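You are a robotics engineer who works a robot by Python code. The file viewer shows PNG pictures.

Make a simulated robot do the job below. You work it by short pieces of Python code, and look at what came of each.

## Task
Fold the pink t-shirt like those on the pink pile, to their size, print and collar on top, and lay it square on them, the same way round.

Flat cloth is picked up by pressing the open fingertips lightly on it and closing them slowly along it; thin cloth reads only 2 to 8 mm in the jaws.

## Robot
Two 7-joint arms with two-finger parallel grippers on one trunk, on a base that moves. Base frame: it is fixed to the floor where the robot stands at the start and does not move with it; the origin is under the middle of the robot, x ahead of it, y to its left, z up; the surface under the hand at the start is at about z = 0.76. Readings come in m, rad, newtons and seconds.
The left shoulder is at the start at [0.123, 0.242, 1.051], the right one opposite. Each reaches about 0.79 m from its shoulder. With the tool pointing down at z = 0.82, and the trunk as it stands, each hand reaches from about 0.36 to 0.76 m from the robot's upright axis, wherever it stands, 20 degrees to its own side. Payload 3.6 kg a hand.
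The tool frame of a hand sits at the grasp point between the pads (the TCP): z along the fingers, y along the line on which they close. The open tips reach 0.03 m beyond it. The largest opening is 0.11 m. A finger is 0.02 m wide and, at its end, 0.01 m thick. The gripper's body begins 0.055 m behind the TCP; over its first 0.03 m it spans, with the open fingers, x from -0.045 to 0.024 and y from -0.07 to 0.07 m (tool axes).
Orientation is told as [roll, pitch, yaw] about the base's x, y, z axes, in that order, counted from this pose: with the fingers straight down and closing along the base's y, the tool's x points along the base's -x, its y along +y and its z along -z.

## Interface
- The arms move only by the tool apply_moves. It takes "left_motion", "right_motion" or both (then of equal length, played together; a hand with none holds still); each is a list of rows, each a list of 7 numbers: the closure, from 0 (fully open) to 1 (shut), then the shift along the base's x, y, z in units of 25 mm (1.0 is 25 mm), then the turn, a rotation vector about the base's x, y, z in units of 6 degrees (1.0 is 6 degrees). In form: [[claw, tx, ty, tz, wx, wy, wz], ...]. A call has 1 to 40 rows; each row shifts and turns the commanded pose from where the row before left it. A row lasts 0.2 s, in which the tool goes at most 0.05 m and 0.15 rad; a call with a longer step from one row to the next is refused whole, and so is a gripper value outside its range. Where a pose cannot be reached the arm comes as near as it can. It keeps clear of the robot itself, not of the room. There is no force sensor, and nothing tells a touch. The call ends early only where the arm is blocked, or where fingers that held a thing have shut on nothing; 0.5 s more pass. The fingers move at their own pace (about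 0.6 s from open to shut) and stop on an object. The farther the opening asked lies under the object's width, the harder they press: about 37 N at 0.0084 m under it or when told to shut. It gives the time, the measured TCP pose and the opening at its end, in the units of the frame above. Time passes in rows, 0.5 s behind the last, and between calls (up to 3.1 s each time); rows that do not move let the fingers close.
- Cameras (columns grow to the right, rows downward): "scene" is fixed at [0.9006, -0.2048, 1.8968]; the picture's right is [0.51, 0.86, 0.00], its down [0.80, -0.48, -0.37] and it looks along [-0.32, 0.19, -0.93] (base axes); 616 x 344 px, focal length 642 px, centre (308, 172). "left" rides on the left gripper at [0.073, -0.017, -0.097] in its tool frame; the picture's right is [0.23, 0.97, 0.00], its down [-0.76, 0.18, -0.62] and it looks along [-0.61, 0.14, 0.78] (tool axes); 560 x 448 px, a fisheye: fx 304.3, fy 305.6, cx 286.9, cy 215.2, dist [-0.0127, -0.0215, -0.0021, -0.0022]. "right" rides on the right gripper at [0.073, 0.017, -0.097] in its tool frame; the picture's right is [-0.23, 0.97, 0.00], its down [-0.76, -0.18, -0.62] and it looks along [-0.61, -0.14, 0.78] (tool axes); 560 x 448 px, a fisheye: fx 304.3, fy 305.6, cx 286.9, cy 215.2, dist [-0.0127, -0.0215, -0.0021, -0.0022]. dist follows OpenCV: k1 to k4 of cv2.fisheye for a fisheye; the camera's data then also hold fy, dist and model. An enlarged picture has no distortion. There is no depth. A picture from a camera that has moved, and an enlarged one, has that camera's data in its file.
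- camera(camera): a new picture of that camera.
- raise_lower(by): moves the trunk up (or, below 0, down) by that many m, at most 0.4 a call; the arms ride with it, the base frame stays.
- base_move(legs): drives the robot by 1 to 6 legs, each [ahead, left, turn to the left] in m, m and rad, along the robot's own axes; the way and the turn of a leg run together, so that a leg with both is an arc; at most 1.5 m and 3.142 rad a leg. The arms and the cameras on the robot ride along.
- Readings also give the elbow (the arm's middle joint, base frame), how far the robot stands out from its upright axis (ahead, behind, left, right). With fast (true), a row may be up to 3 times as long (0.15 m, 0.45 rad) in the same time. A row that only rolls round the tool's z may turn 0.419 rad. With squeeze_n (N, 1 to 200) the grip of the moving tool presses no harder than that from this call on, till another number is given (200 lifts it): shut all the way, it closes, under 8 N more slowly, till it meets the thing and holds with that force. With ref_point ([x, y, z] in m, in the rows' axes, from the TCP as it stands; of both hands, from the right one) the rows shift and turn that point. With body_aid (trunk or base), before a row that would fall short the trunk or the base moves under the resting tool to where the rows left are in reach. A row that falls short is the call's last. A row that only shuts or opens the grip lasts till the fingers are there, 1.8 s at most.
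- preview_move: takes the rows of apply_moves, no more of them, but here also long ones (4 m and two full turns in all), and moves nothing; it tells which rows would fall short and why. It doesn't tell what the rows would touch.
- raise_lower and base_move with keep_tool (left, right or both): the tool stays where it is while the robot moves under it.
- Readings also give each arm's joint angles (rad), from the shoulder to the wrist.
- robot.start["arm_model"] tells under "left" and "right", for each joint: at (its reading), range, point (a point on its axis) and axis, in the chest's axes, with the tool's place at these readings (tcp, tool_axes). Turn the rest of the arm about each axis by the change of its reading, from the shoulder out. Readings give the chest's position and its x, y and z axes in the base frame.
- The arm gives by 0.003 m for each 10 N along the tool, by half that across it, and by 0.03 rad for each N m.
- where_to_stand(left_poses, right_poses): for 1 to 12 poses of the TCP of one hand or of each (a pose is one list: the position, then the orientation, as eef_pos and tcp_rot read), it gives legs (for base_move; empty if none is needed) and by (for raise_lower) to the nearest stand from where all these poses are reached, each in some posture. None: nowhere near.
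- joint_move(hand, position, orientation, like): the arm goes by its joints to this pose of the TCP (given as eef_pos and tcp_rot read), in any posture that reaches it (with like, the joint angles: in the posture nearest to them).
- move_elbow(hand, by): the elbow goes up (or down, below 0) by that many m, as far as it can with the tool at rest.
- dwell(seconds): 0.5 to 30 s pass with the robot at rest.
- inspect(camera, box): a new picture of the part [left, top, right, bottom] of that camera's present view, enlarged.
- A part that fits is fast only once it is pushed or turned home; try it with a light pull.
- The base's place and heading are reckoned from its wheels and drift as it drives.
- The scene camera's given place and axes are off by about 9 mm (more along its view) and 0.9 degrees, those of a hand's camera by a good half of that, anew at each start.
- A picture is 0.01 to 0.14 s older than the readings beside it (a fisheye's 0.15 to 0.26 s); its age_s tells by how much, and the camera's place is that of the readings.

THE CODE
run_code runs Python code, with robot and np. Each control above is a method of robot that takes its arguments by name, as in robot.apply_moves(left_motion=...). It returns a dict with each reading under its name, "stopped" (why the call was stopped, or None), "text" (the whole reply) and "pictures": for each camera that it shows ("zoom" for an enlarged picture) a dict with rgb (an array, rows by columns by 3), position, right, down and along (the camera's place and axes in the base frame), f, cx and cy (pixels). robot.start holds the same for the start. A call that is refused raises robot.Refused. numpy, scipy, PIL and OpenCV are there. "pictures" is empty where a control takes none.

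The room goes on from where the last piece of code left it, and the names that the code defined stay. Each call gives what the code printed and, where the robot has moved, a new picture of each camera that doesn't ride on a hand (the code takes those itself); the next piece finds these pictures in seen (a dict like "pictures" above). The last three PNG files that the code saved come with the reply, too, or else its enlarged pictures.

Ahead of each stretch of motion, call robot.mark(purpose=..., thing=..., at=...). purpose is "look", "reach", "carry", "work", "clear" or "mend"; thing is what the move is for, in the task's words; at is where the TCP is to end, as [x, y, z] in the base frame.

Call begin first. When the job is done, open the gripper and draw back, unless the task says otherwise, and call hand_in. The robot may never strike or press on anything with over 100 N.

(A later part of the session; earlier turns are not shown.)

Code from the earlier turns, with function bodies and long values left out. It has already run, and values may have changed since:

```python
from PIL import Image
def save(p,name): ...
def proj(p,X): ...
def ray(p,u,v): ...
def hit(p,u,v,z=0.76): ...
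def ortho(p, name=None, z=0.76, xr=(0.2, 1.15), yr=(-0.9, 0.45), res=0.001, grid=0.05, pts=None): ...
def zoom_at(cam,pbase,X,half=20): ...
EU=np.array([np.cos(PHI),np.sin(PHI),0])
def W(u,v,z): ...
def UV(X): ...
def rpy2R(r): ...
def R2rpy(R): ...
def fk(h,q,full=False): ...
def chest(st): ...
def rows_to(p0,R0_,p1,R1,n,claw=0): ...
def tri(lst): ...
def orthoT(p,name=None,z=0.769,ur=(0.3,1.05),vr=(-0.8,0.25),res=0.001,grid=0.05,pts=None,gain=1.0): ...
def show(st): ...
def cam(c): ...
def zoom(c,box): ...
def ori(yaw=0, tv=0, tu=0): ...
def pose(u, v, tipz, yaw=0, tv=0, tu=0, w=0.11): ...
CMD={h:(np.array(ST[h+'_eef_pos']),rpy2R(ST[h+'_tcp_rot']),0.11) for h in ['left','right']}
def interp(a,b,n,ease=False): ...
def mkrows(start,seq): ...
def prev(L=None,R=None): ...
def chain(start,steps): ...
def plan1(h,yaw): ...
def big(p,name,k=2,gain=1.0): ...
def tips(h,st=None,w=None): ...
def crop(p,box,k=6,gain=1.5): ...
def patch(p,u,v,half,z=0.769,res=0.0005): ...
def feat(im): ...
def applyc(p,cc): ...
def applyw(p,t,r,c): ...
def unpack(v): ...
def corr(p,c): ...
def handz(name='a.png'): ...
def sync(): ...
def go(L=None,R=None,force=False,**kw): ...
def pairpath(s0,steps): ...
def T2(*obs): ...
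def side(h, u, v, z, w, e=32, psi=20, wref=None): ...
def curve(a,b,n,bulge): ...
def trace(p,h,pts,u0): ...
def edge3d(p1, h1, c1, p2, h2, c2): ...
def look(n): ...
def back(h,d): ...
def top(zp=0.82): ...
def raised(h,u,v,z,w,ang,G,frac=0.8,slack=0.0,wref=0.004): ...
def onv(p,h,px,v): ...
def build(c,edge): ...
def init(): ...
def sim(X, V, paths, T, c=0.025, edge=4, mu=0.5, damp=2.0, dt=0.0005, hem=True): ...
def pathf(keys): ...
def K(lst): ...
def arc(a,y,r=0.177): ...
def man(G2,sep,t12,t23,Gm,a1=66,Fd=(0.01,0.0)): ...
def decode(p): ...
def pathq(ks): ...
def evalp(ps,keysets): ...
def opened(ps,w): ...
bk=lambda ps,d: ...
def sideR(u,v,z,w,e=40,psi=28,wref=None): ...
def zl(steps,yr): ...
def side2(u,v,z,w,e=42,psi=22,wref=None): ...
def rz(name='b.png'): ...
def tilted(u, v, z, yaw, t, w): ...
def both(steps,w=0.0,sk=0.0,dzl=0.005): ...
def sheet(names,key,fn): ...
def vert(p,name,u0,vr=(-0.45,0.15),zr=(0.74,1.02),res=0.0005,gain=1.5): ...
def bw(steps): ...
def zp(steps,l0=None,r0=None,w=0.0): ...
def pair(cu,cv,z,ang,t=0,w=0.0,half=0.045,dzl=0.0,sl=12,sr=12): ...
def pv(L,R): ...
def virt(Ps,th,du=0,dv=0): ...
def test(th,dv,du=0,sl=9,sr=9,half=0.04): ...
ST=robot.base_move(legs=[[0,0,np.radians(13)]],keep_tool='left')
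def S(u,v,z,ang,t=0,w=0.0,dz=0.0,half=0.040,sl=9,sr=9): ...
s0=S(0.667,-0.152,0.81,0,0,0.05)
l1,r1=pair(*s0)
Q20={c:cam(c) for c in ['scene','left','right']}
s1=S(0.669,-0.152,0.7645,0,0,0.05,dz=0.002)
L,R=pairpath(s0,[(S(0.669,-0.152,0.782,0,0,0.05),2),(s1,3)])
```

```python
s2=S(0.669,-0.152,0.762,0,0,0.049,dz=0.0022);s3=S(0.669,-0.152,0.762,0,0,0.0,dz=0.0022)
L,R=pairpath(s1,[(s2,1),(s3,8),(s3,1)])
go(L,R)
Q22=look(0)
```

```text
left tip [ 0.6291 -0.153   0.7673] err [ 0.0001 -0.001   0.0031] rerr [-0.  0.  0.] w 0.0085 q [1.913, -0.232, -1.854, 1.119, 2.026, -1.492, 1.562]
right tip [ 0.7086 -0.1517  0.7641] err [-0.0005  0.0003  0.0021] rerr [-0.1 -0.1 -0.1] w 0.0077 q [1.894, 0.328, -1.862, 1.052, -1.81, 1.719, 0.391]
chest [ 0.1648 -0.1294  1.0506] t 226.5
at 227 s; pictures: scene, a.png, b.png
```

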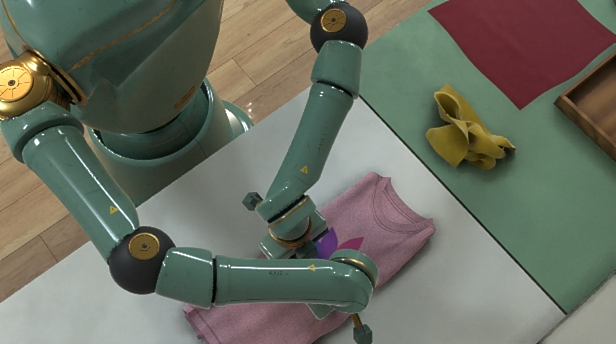

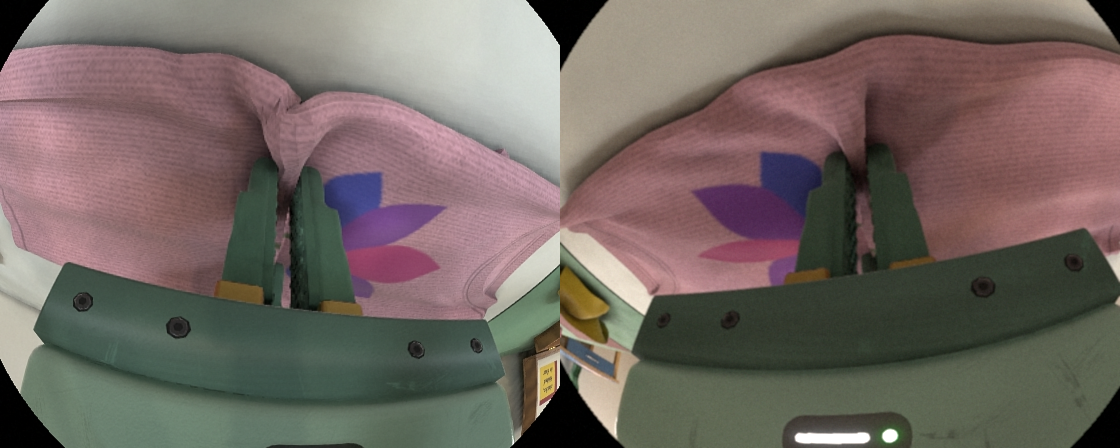

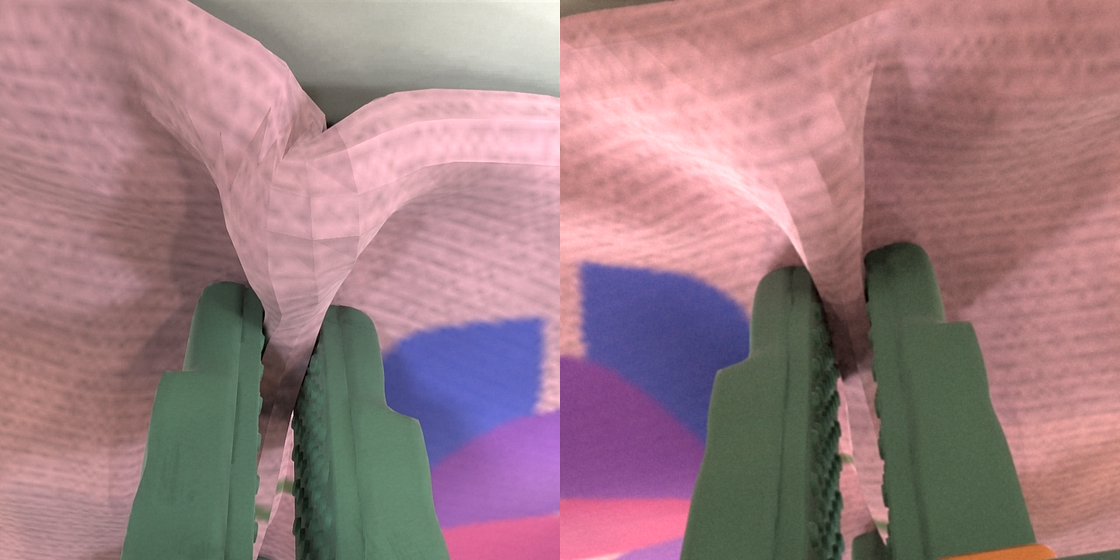

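```python
s4=S(0.668,-0.14,1.025,0,dz=0.002)
L,R=pairpath(s3,[(S(0.669,-0.151,0.80,0,dz=0.002),3),(S(0.669,-0.148,0.87,0,dz=0.002),4),(S(0.668,-0.143,0.96,0,dz=0.002),5),(s4,5)])
robot.mark(purpose='work',thing='pink t-shirt',at=[float(x) for x in L[-1][0]])
go(L,R)
Q23={c:cam(c) for c in ['scene','left','right']}
big(Q23['left'],'l.png'); big(Q23['right'],'r.png',gain=1.4)
big(zoom('scene',[220,130,440,344]),'b.png',gain=1.2)
```

```text
left tip [ 0.6284 -0.1404  1.0267] err [ 0.0003 -0.0004 -0.0003] rerr [ 0.  -0.2 -0. ] w 0.0082 q [2.368, -0.237, -1.625, 0.911, 2.592, -2.002, 1.588]
right tip [ 0.7086 -0.14    1.0247] err [ 0.0006  0.0001 -0.0003] rerr [-0.2 -0.   0. ] w 0.0071 q [2.363, 0.138, -2.005, 0.705, -1.749, 2.337, -0.105]
chest [ 0.1656 -0.1295  1.0508] t 230.4
at 232 s; pictures: scene, l.png, r.png, b.png
```

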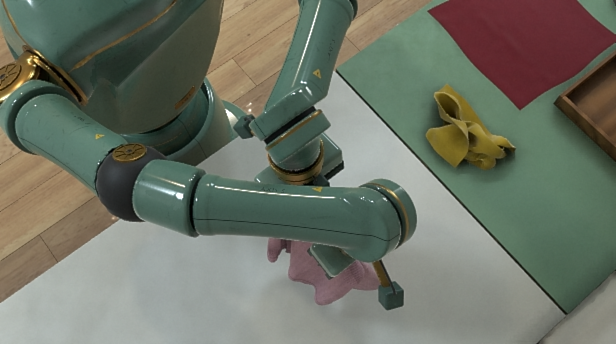

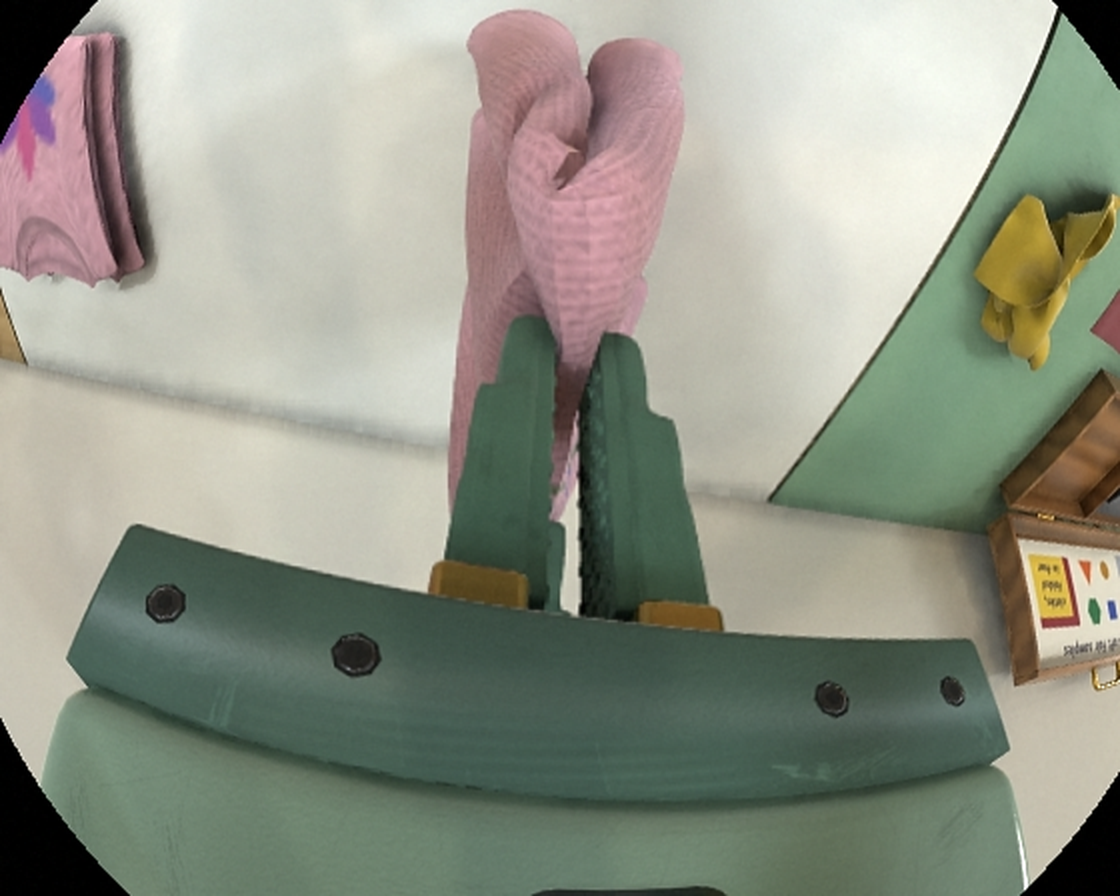

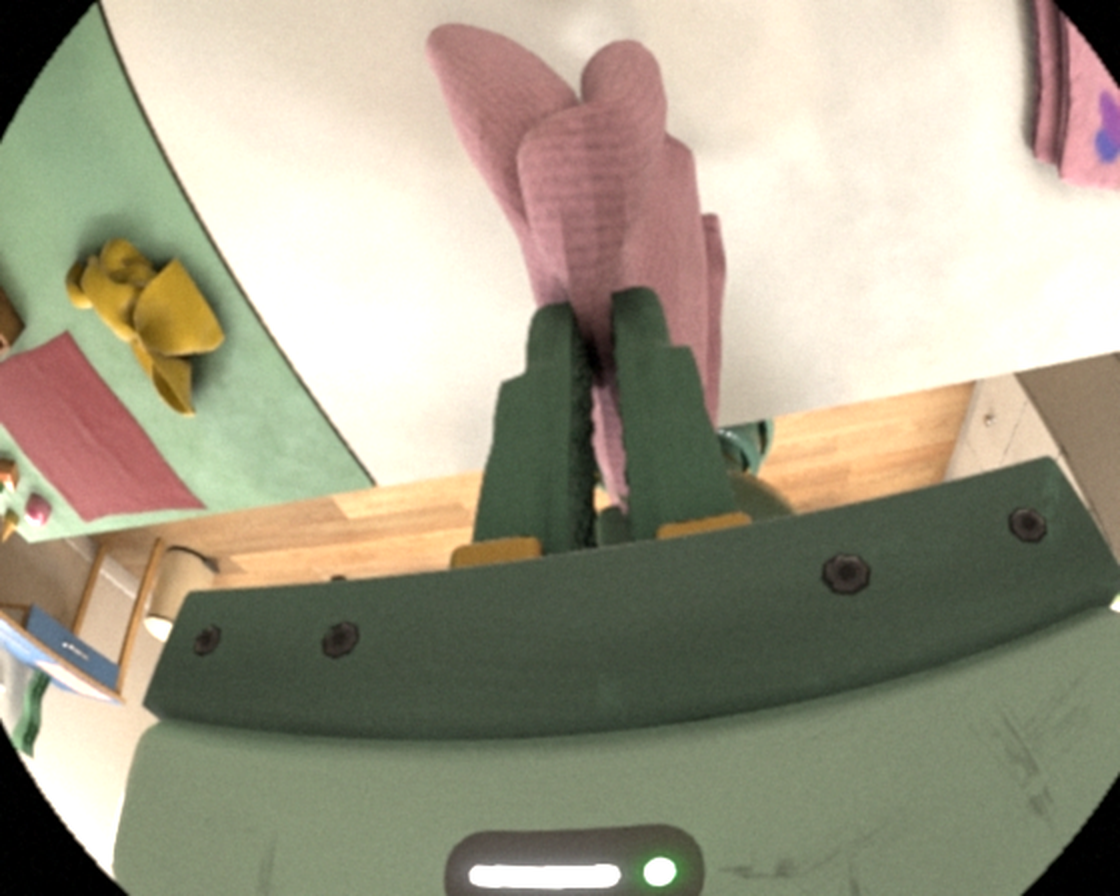

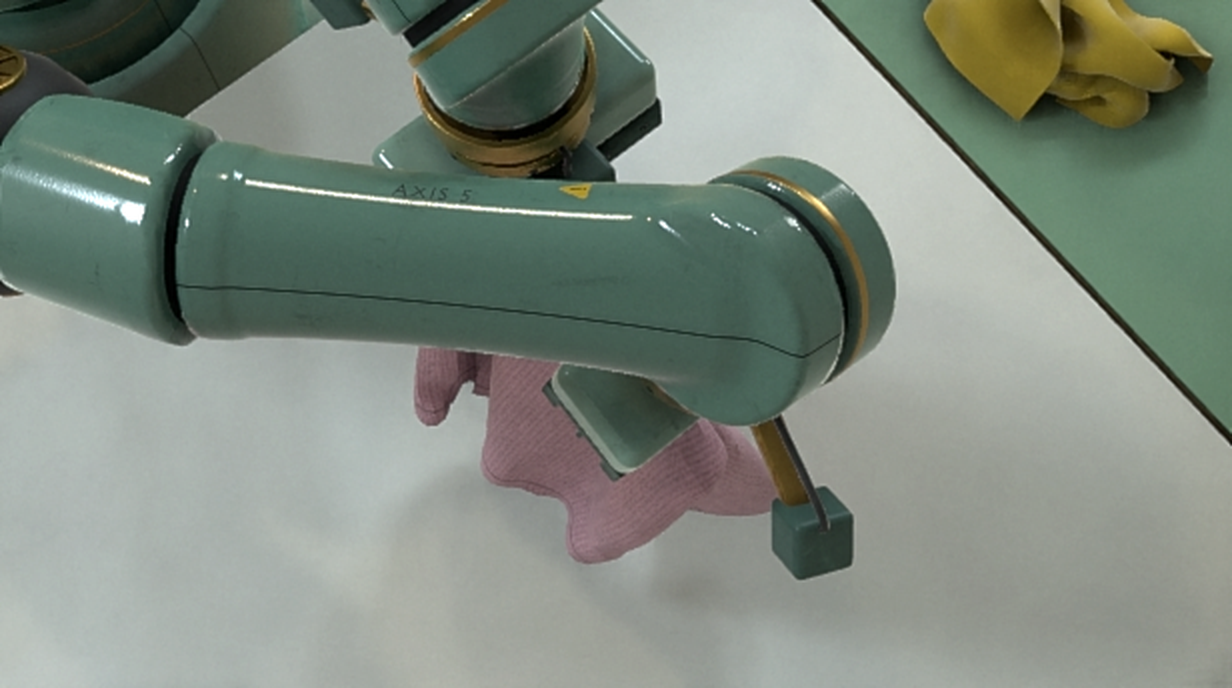

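```python
s5=S(0.68,-0.04,1.075,-76.5,15,dz=0.002)
L,R=pairpath(s4,[(S(0.669,-0.13,1.04,-6,1,dz=0.002),2),(S(0.678,-0.05,1.072,-70,14,dz=0.002),12),(s5,2)])
robot.mark(purpose='carry',thing='pink t-shirt',at=[float(x) for x in pair(*S(0.617,-0.583,0.818,-90,40))[0][0]])
go(L,R)
Q24={c:cam(c) for c in ['scene','left','right']}
big(Q24['left'],'l.png'); big(Q24['right'],'r.png',gain=1.4)
big(zoom('scene',[280,130,500,330]),'b.png',gain=1.3)
```

```text
left tip [ 0.6714 -0.0016  1.0765] err [ 0.0008 -0.0005 -0.0005] rerr [ 0.1  0.1 -0. ] w 0.0077 q [2.166, 0.096, -1.182, 1.07, 2.314, -2.262, 0.222]
right tip [ 0.6897 -0.078   1.0744] err [ 0.0003  0.0006 -0.0006] rerr [0.4 0.1 0.2] w 0.0043 q [2.403, 0.33, -1.641, 1.232, -1.831, 1.871, 1.883]
chest [ 0.1655 -0.1296  1.0508] t 235.8
at 237 s; pictures: scene, l.png, r.png, b.png
```

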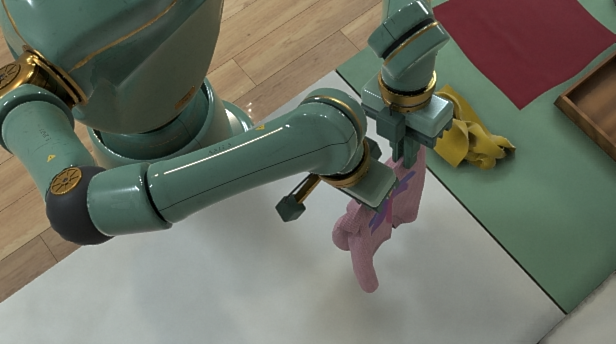

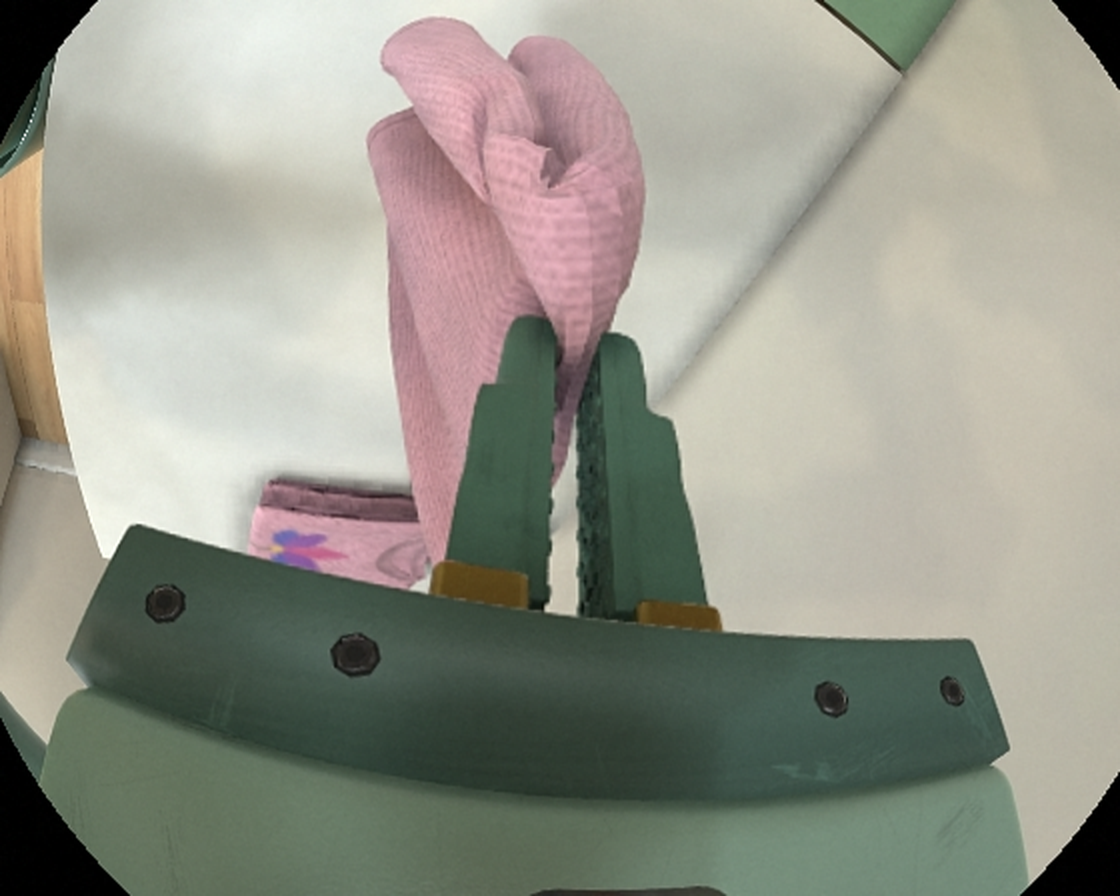

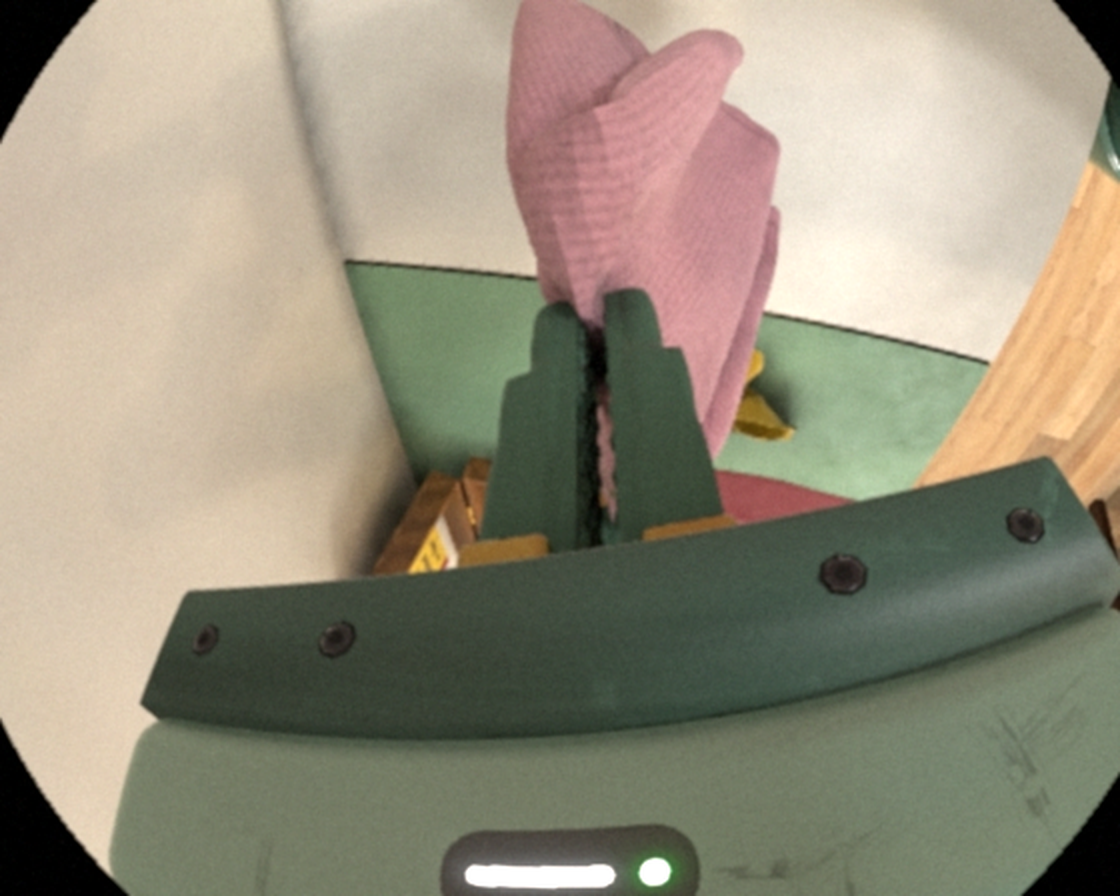

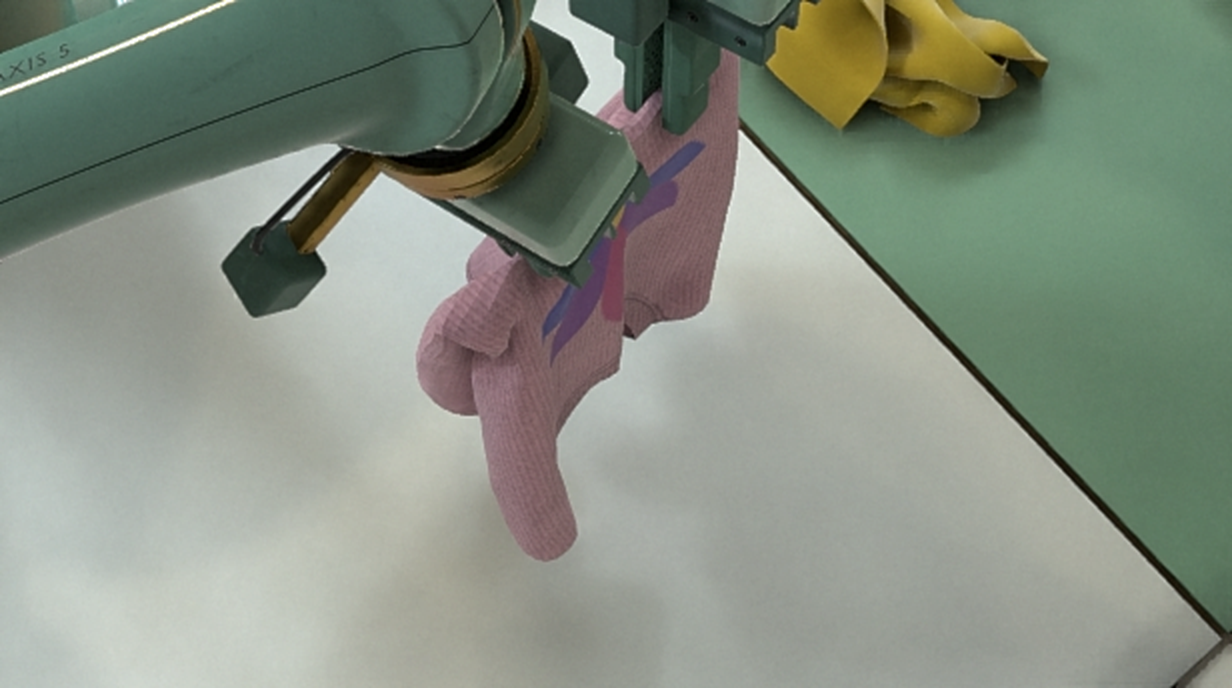

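```python
big(zoom('scene',[320,160,440,300]),'a.png',gain=1.5)
big(zoom('right',[220,0,420,200]),'b.png',gain=1.4)
big(zoom('left',[160,0,360,200]),'c.png',gain=1.0)
s_,l_,r_=Q24['scene'],Q24['left'],Q24['right']
print('right shoulder corner',T2((s_,'scene',742,582),(r_,'right',545,2)))
print('left shoulder corner',T2((s_,'scene',828,440),(l_,'left',540,42)))
```

```text
right shoulder corner (array([ 0.7622, -0.1107,  0.861 ]), array([0.002, 0.002]))
left shoulder corner (array([0.7054, 0.0317, 0.831 ]), array([0.0091, 0.0091]))
at 237 s; pictures: a.png, b.png, c.png
```

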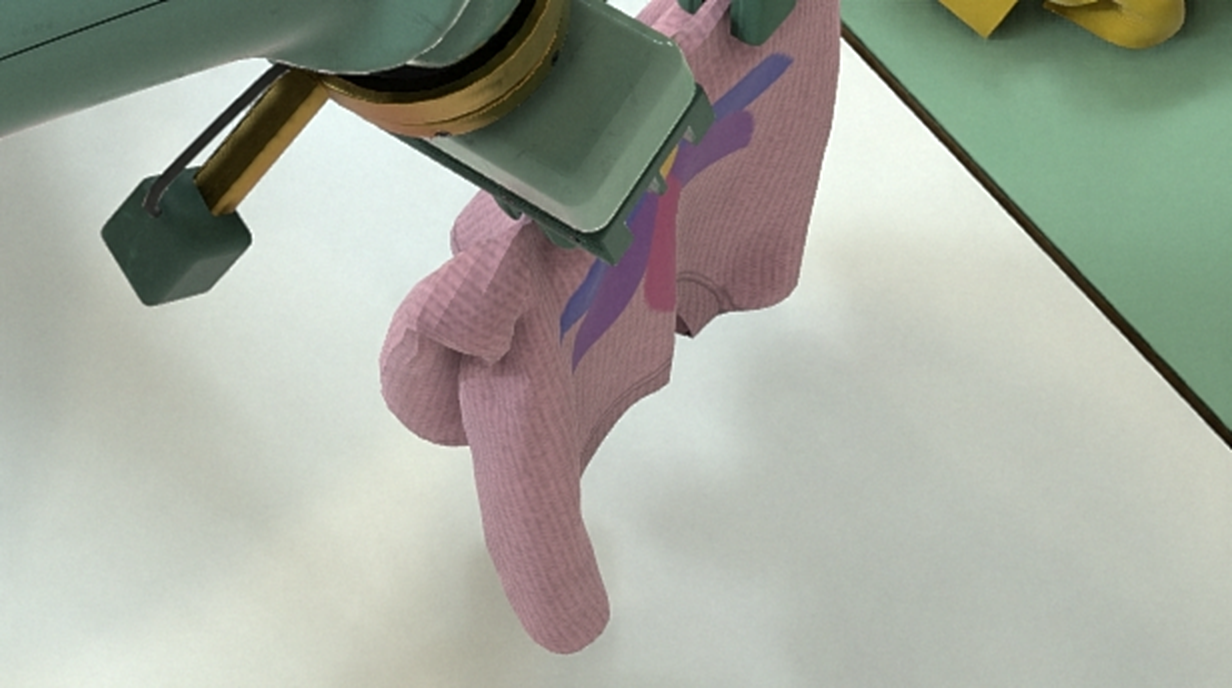

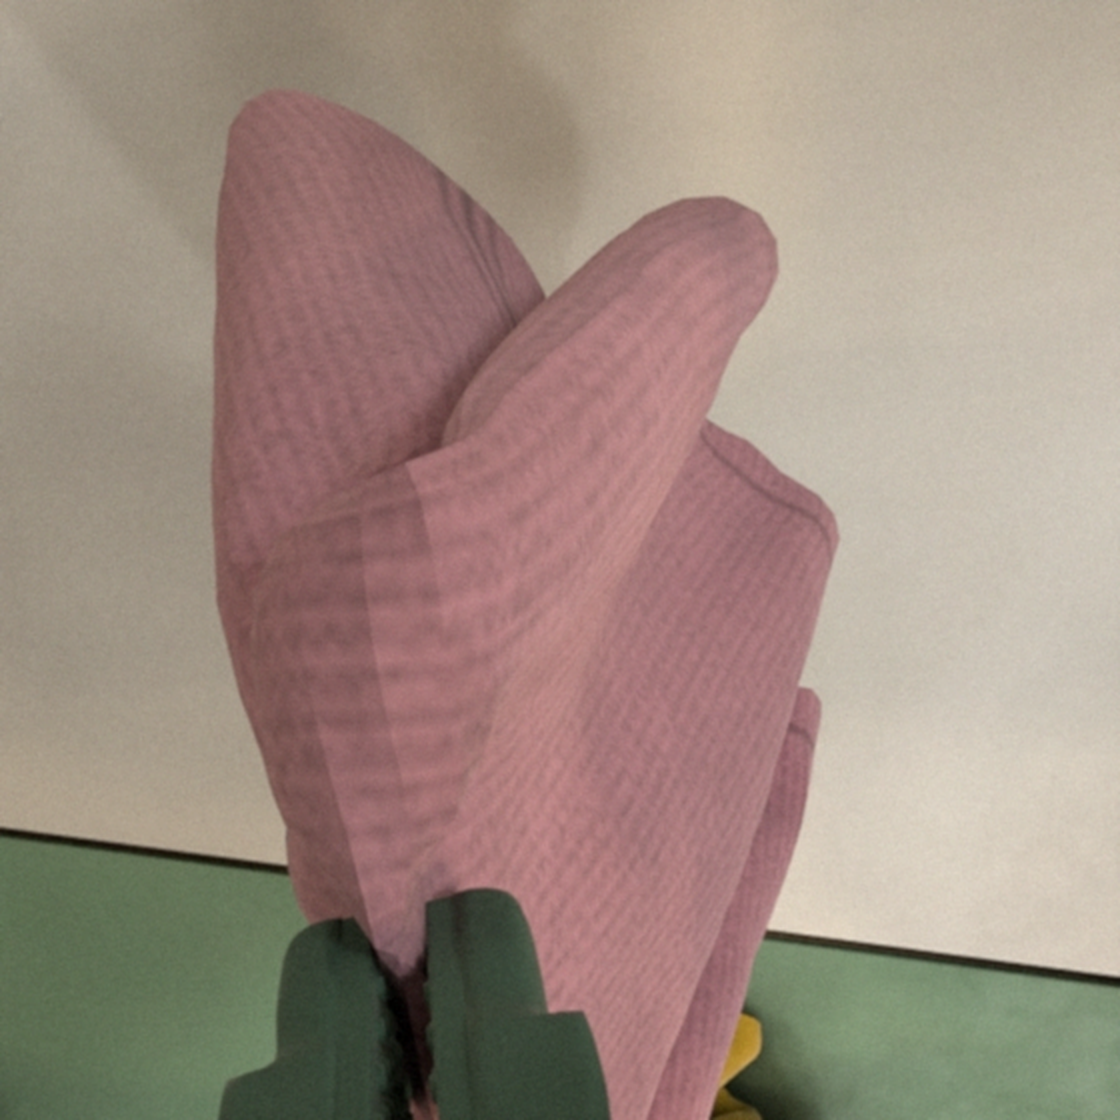

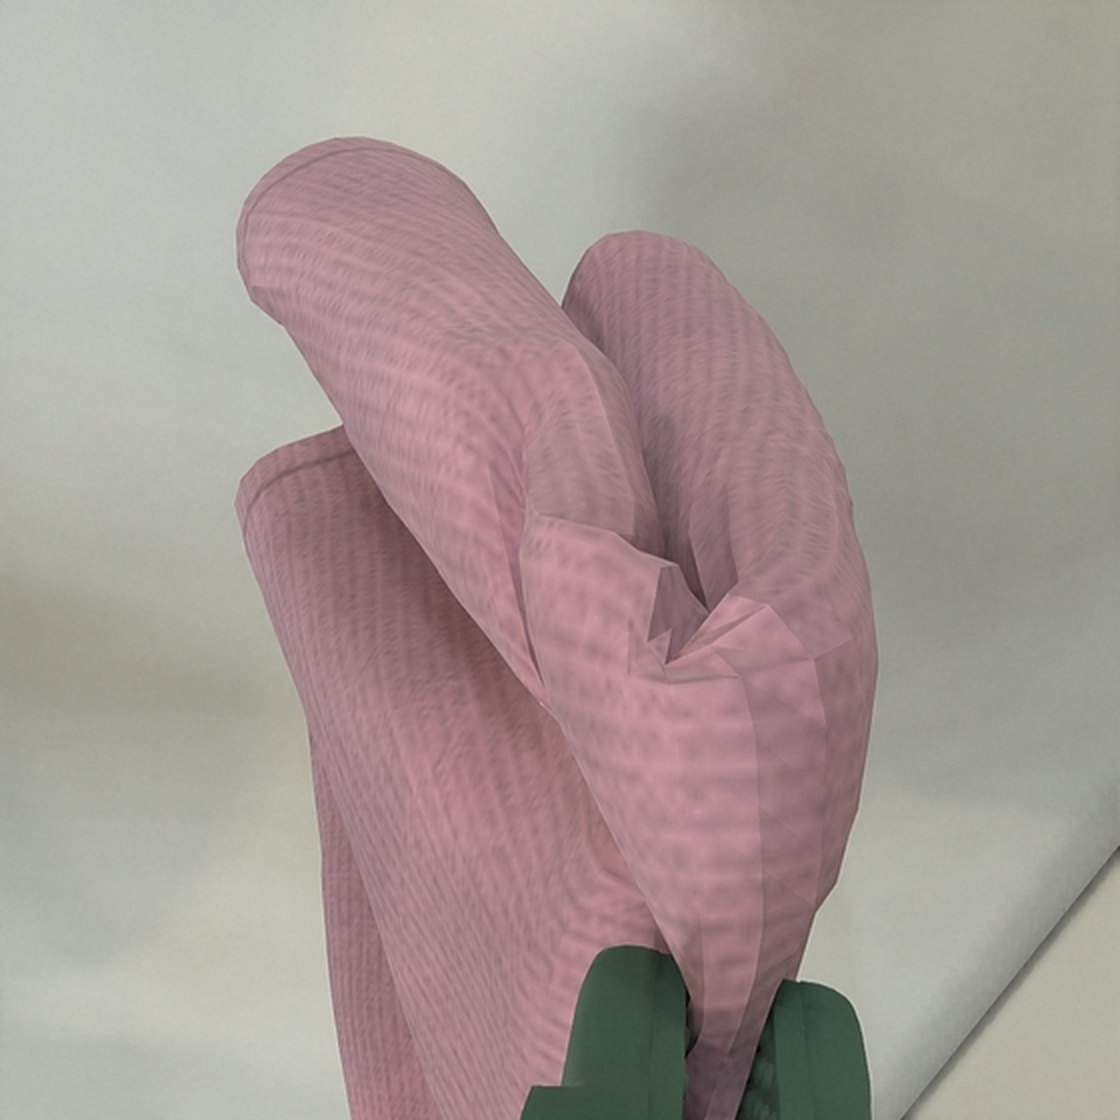

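```python
ST=robot.base_move(legs=[[-0.049,-0.399,-np.radians(13.4)]]);sync();show(ST)
Q25={c:cam(c) for c in ['left','right']}
big(Q25['left'],'l.png'); big(Q25['right'],'r.png',gain=1.4)
a=orthoT(corr(Q25['left'],'left'),None,z=0.797,ur=(0.52,0.92),vr=(-0.75,-0.42),res=0.0006,gain=1.0)
b=orthoT(corr(Q25['right'],'right'),None,z=0.797,ur=(0.52,0.92),vr=(-0.75,-0.42),res=0.0006,gain=1.4)
Image.fromarray(np.hstack([a,b])).save('a.png')
```

```text
left uvz [ 0.6824 -0.5352  1.1051] rot [ 15.2  -8.6 -84.3] w 0.0077 q [2.166, 0.096, -1.183, 1.068, 2.314, -2.262, 0.223]
right uvz [ 0.6833 -0.6232  1.1031] rot [-15.2  -9.1 100.6] w 0.0043 q [2.403, 0.328, -1.641, 1.229, -1.831, 1.873, 1.876]
base uv [ 0.0666 -0.5519] 8.021409131831525 chest [0.2397, -0.522, 1.0506] stopped None t 239.9
at 241 s; pictures: scene, l.png, r.png, a.png
```

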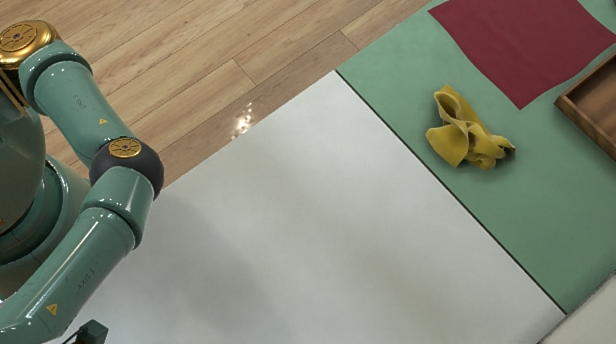

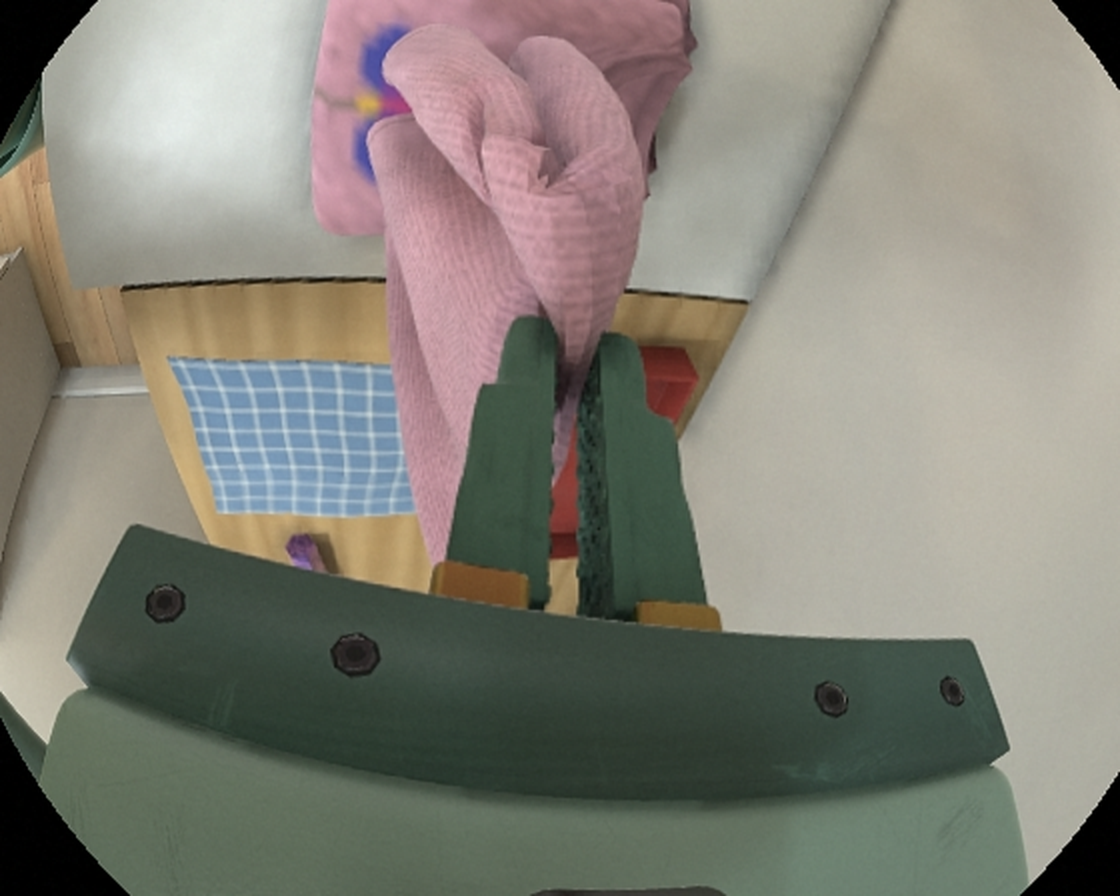

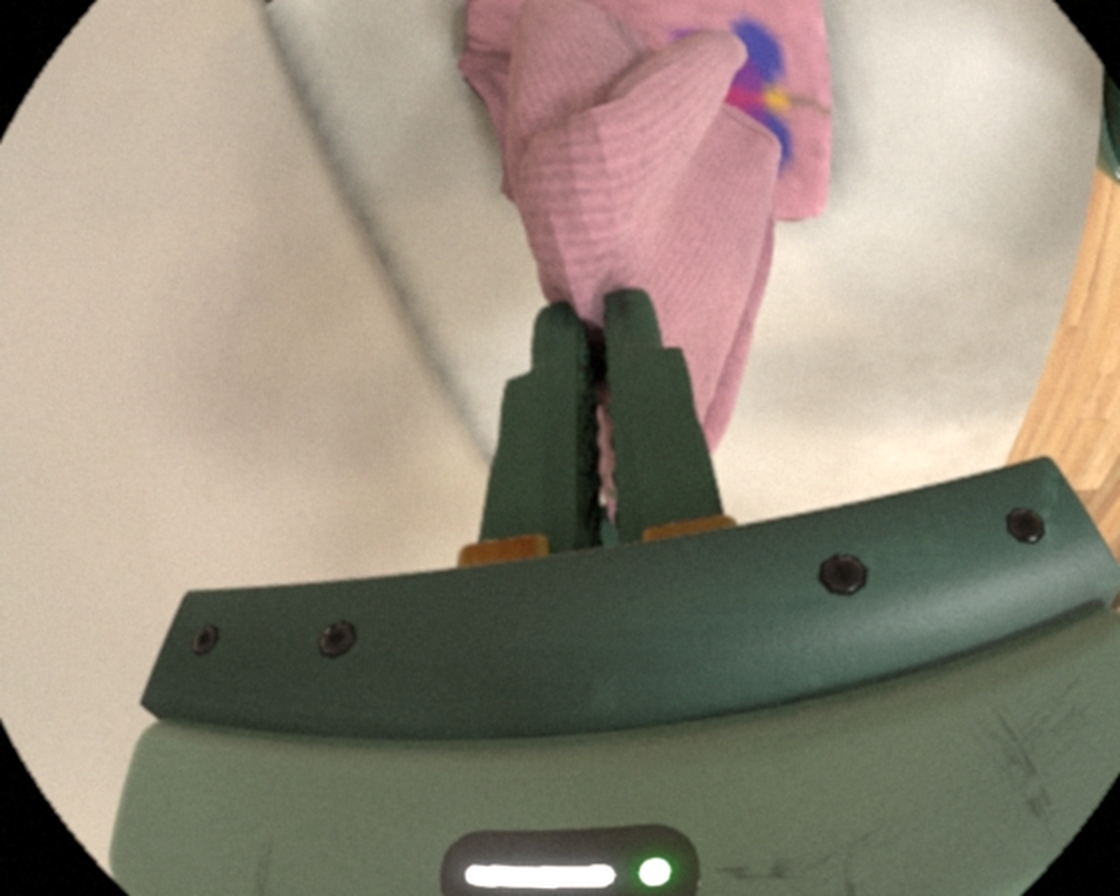

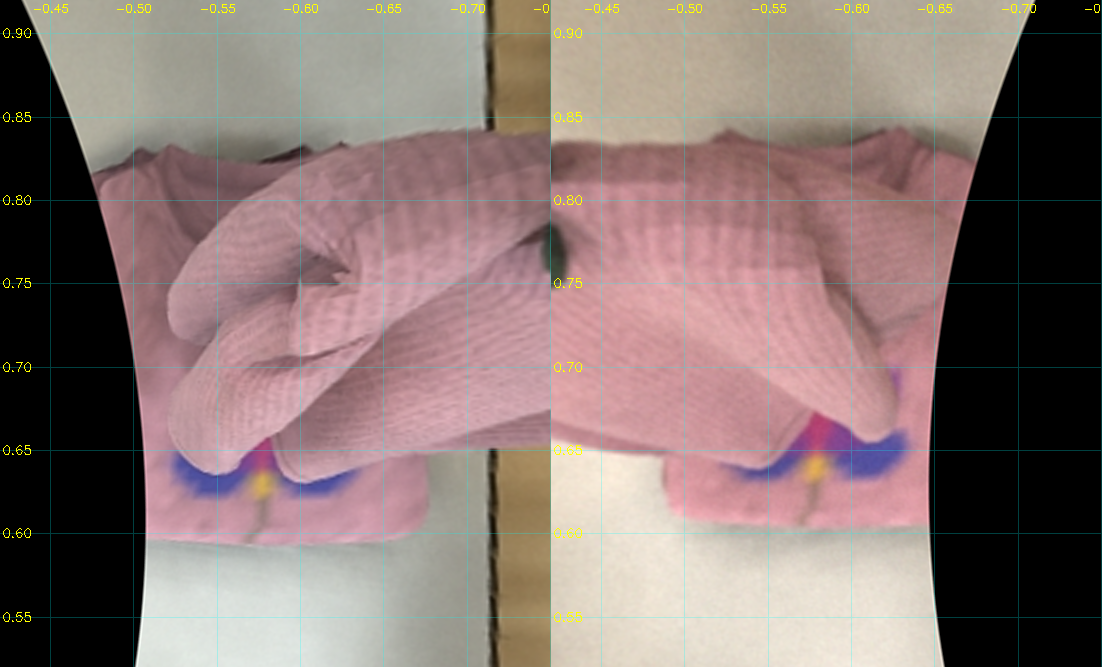

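```python
for h in ['left','right']: print(h,UV(CMD[h][0]+0.03*CMD[h][1][:,2]))
VC=-0.58
sa=S(0.70,VC,1.075,-90,17,dz=0.002)
l1,r1=pair(*sa)
sb=S(0.80,VC,0.975,-90,45,dz=0.002)
Lb,Rb=pairpath(sa,[(S(0.85,VC,1.062,-90,42,dz=0.002),7),(S(0.876,VC,1.04,-90,46,dz=0.002),3),(S(0.872,VC,1.008,-90,46,dz=0.002),3),(sb,5)])
L=[l1]+Lb;R=[r1]+Rb
print(pv(L,R))
```

```text
left [ 0.6901 -0.5397  1.0765]
right [ 0.6909 -0.6183  1.0745]
every row is in reach
at 242 s; pictures: scene
```

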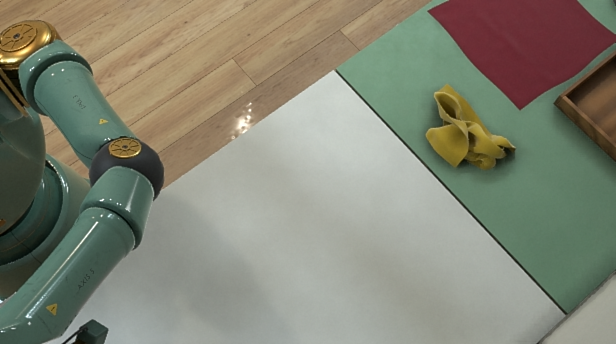

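```python
sc=S(0.728,VC,0.918,-90,45,dz=0.002)
Lc,Rc=pairpath(sb,[(sc,5)])
go(L+Lc,R+Rc)
Q26={c:cam(c) for c in ['left','right']}
big(Q26['left'],'l.png'); big(Q26['right'],'r.png',gain=1.4)
```

```text
left tip [ 0.7285 -0.5406  0.9208] err [ 0.0004 -0.0005  0.0007] rerr [-0.1 -0.3 -0.2] w 0.0075 q [1.737, 0.314, -1.312, 1.719, 1.285, -1.733, 0.223]
right tip [ 0.7277 -0.6192  0.9177] err [-0.0002  0.0006 -0.0003] rerr [0.2 0.3 0.3] w 0.0043 q [2.093, 0.531, -1.756, 1.843, -2.541, 1.332, 2.642]
chest [ 0.1689 -0.5489  1.0499] t 247.0
at 247 s; pictures: scene, l.png, r.png
```

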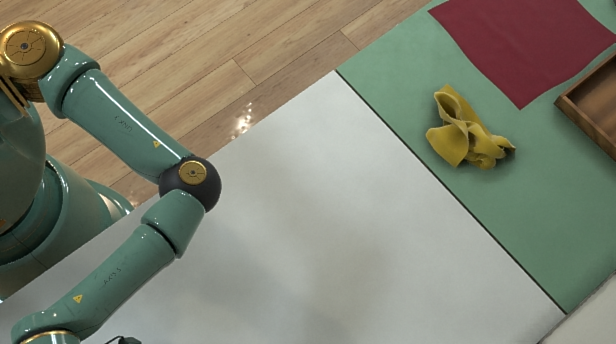

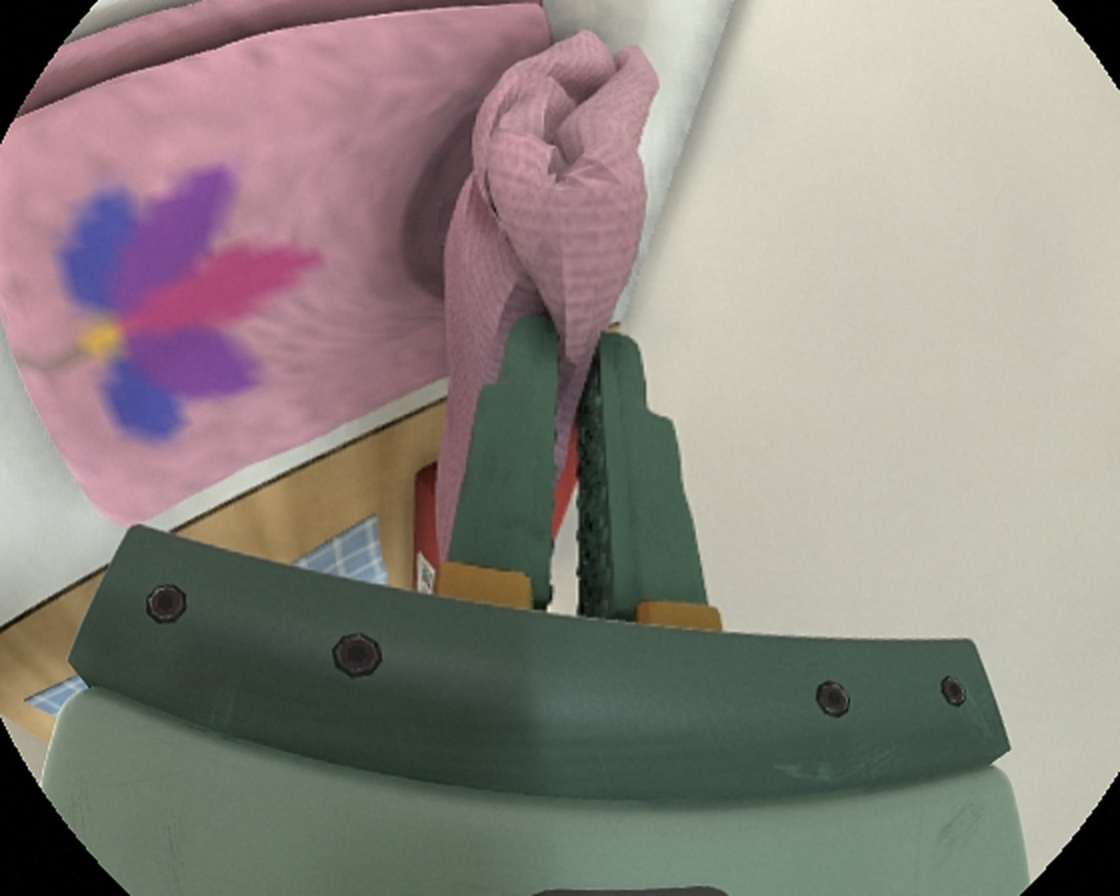

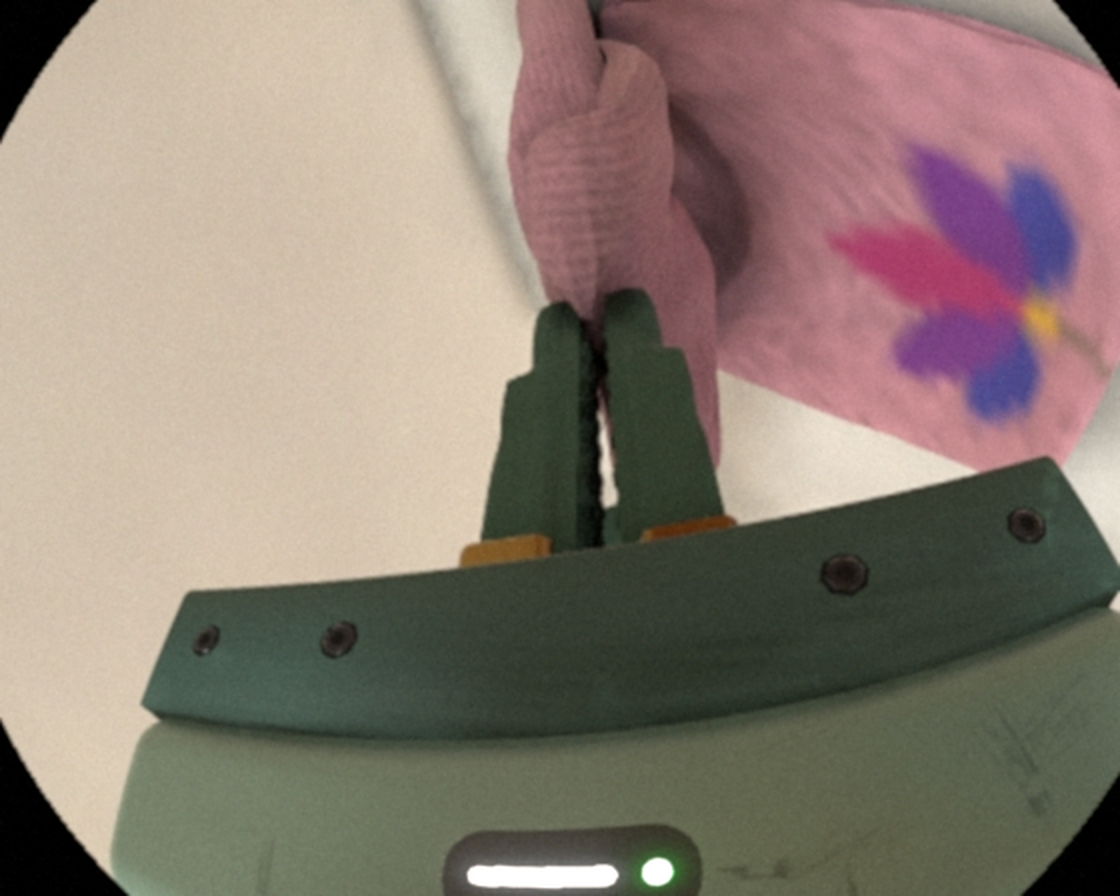

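```python
sd=S(0.617,VC,0.821,-90,40,dz=0.002)
L,R=pairpath(sc,[(S(0.65,VC,0.85,-90,41,dz=0.002),5),(sd,4)])
go(L,R)
Q27={c:cam(c) for c in ['left','right']}
big(Q27['left'],'l.png'); big(Q27['right'],'r.png',gain=1.4)
a=orthoT(corr(Q27['left'],'left'),None,z=0.82,ur=(0.52,0.92),vr=(-0.75,-0.42),res=0.0006,gain=1.0)
b=orthoT(corr(Q27['right'],'right'),None,z=0.82,ur=(0.52,0.92),vr=(-0.75,-0.42),res=0.0006,gain=1.4)
Image.fromarray(np.hstack([a,b])).save('a.png')
```

```text
left tip [ 0.6167 -0.5401  0.8231] err [-0.0003 -0.0001  0.0001] rerr [0.  0.1 0. ] w 0.0075 q [1.59, 0.379, -1.478, 2.072, 1.239, -1.892, 0.604]
right tip [ 0.6155 -0.6196  0.8206] err [-0.0015  0.0003 -0.0004] rerr [ 0.3  0.1 -0.1] w 0.0043 q [1.967, 0.569, -1.883, 2.208, -2.841, 1.501, 2.939]
chest [ 0.1682 -0.5489  1.0509] t 249.6
at 250 s; pictures: scene, l.png, r.png, a.png
```

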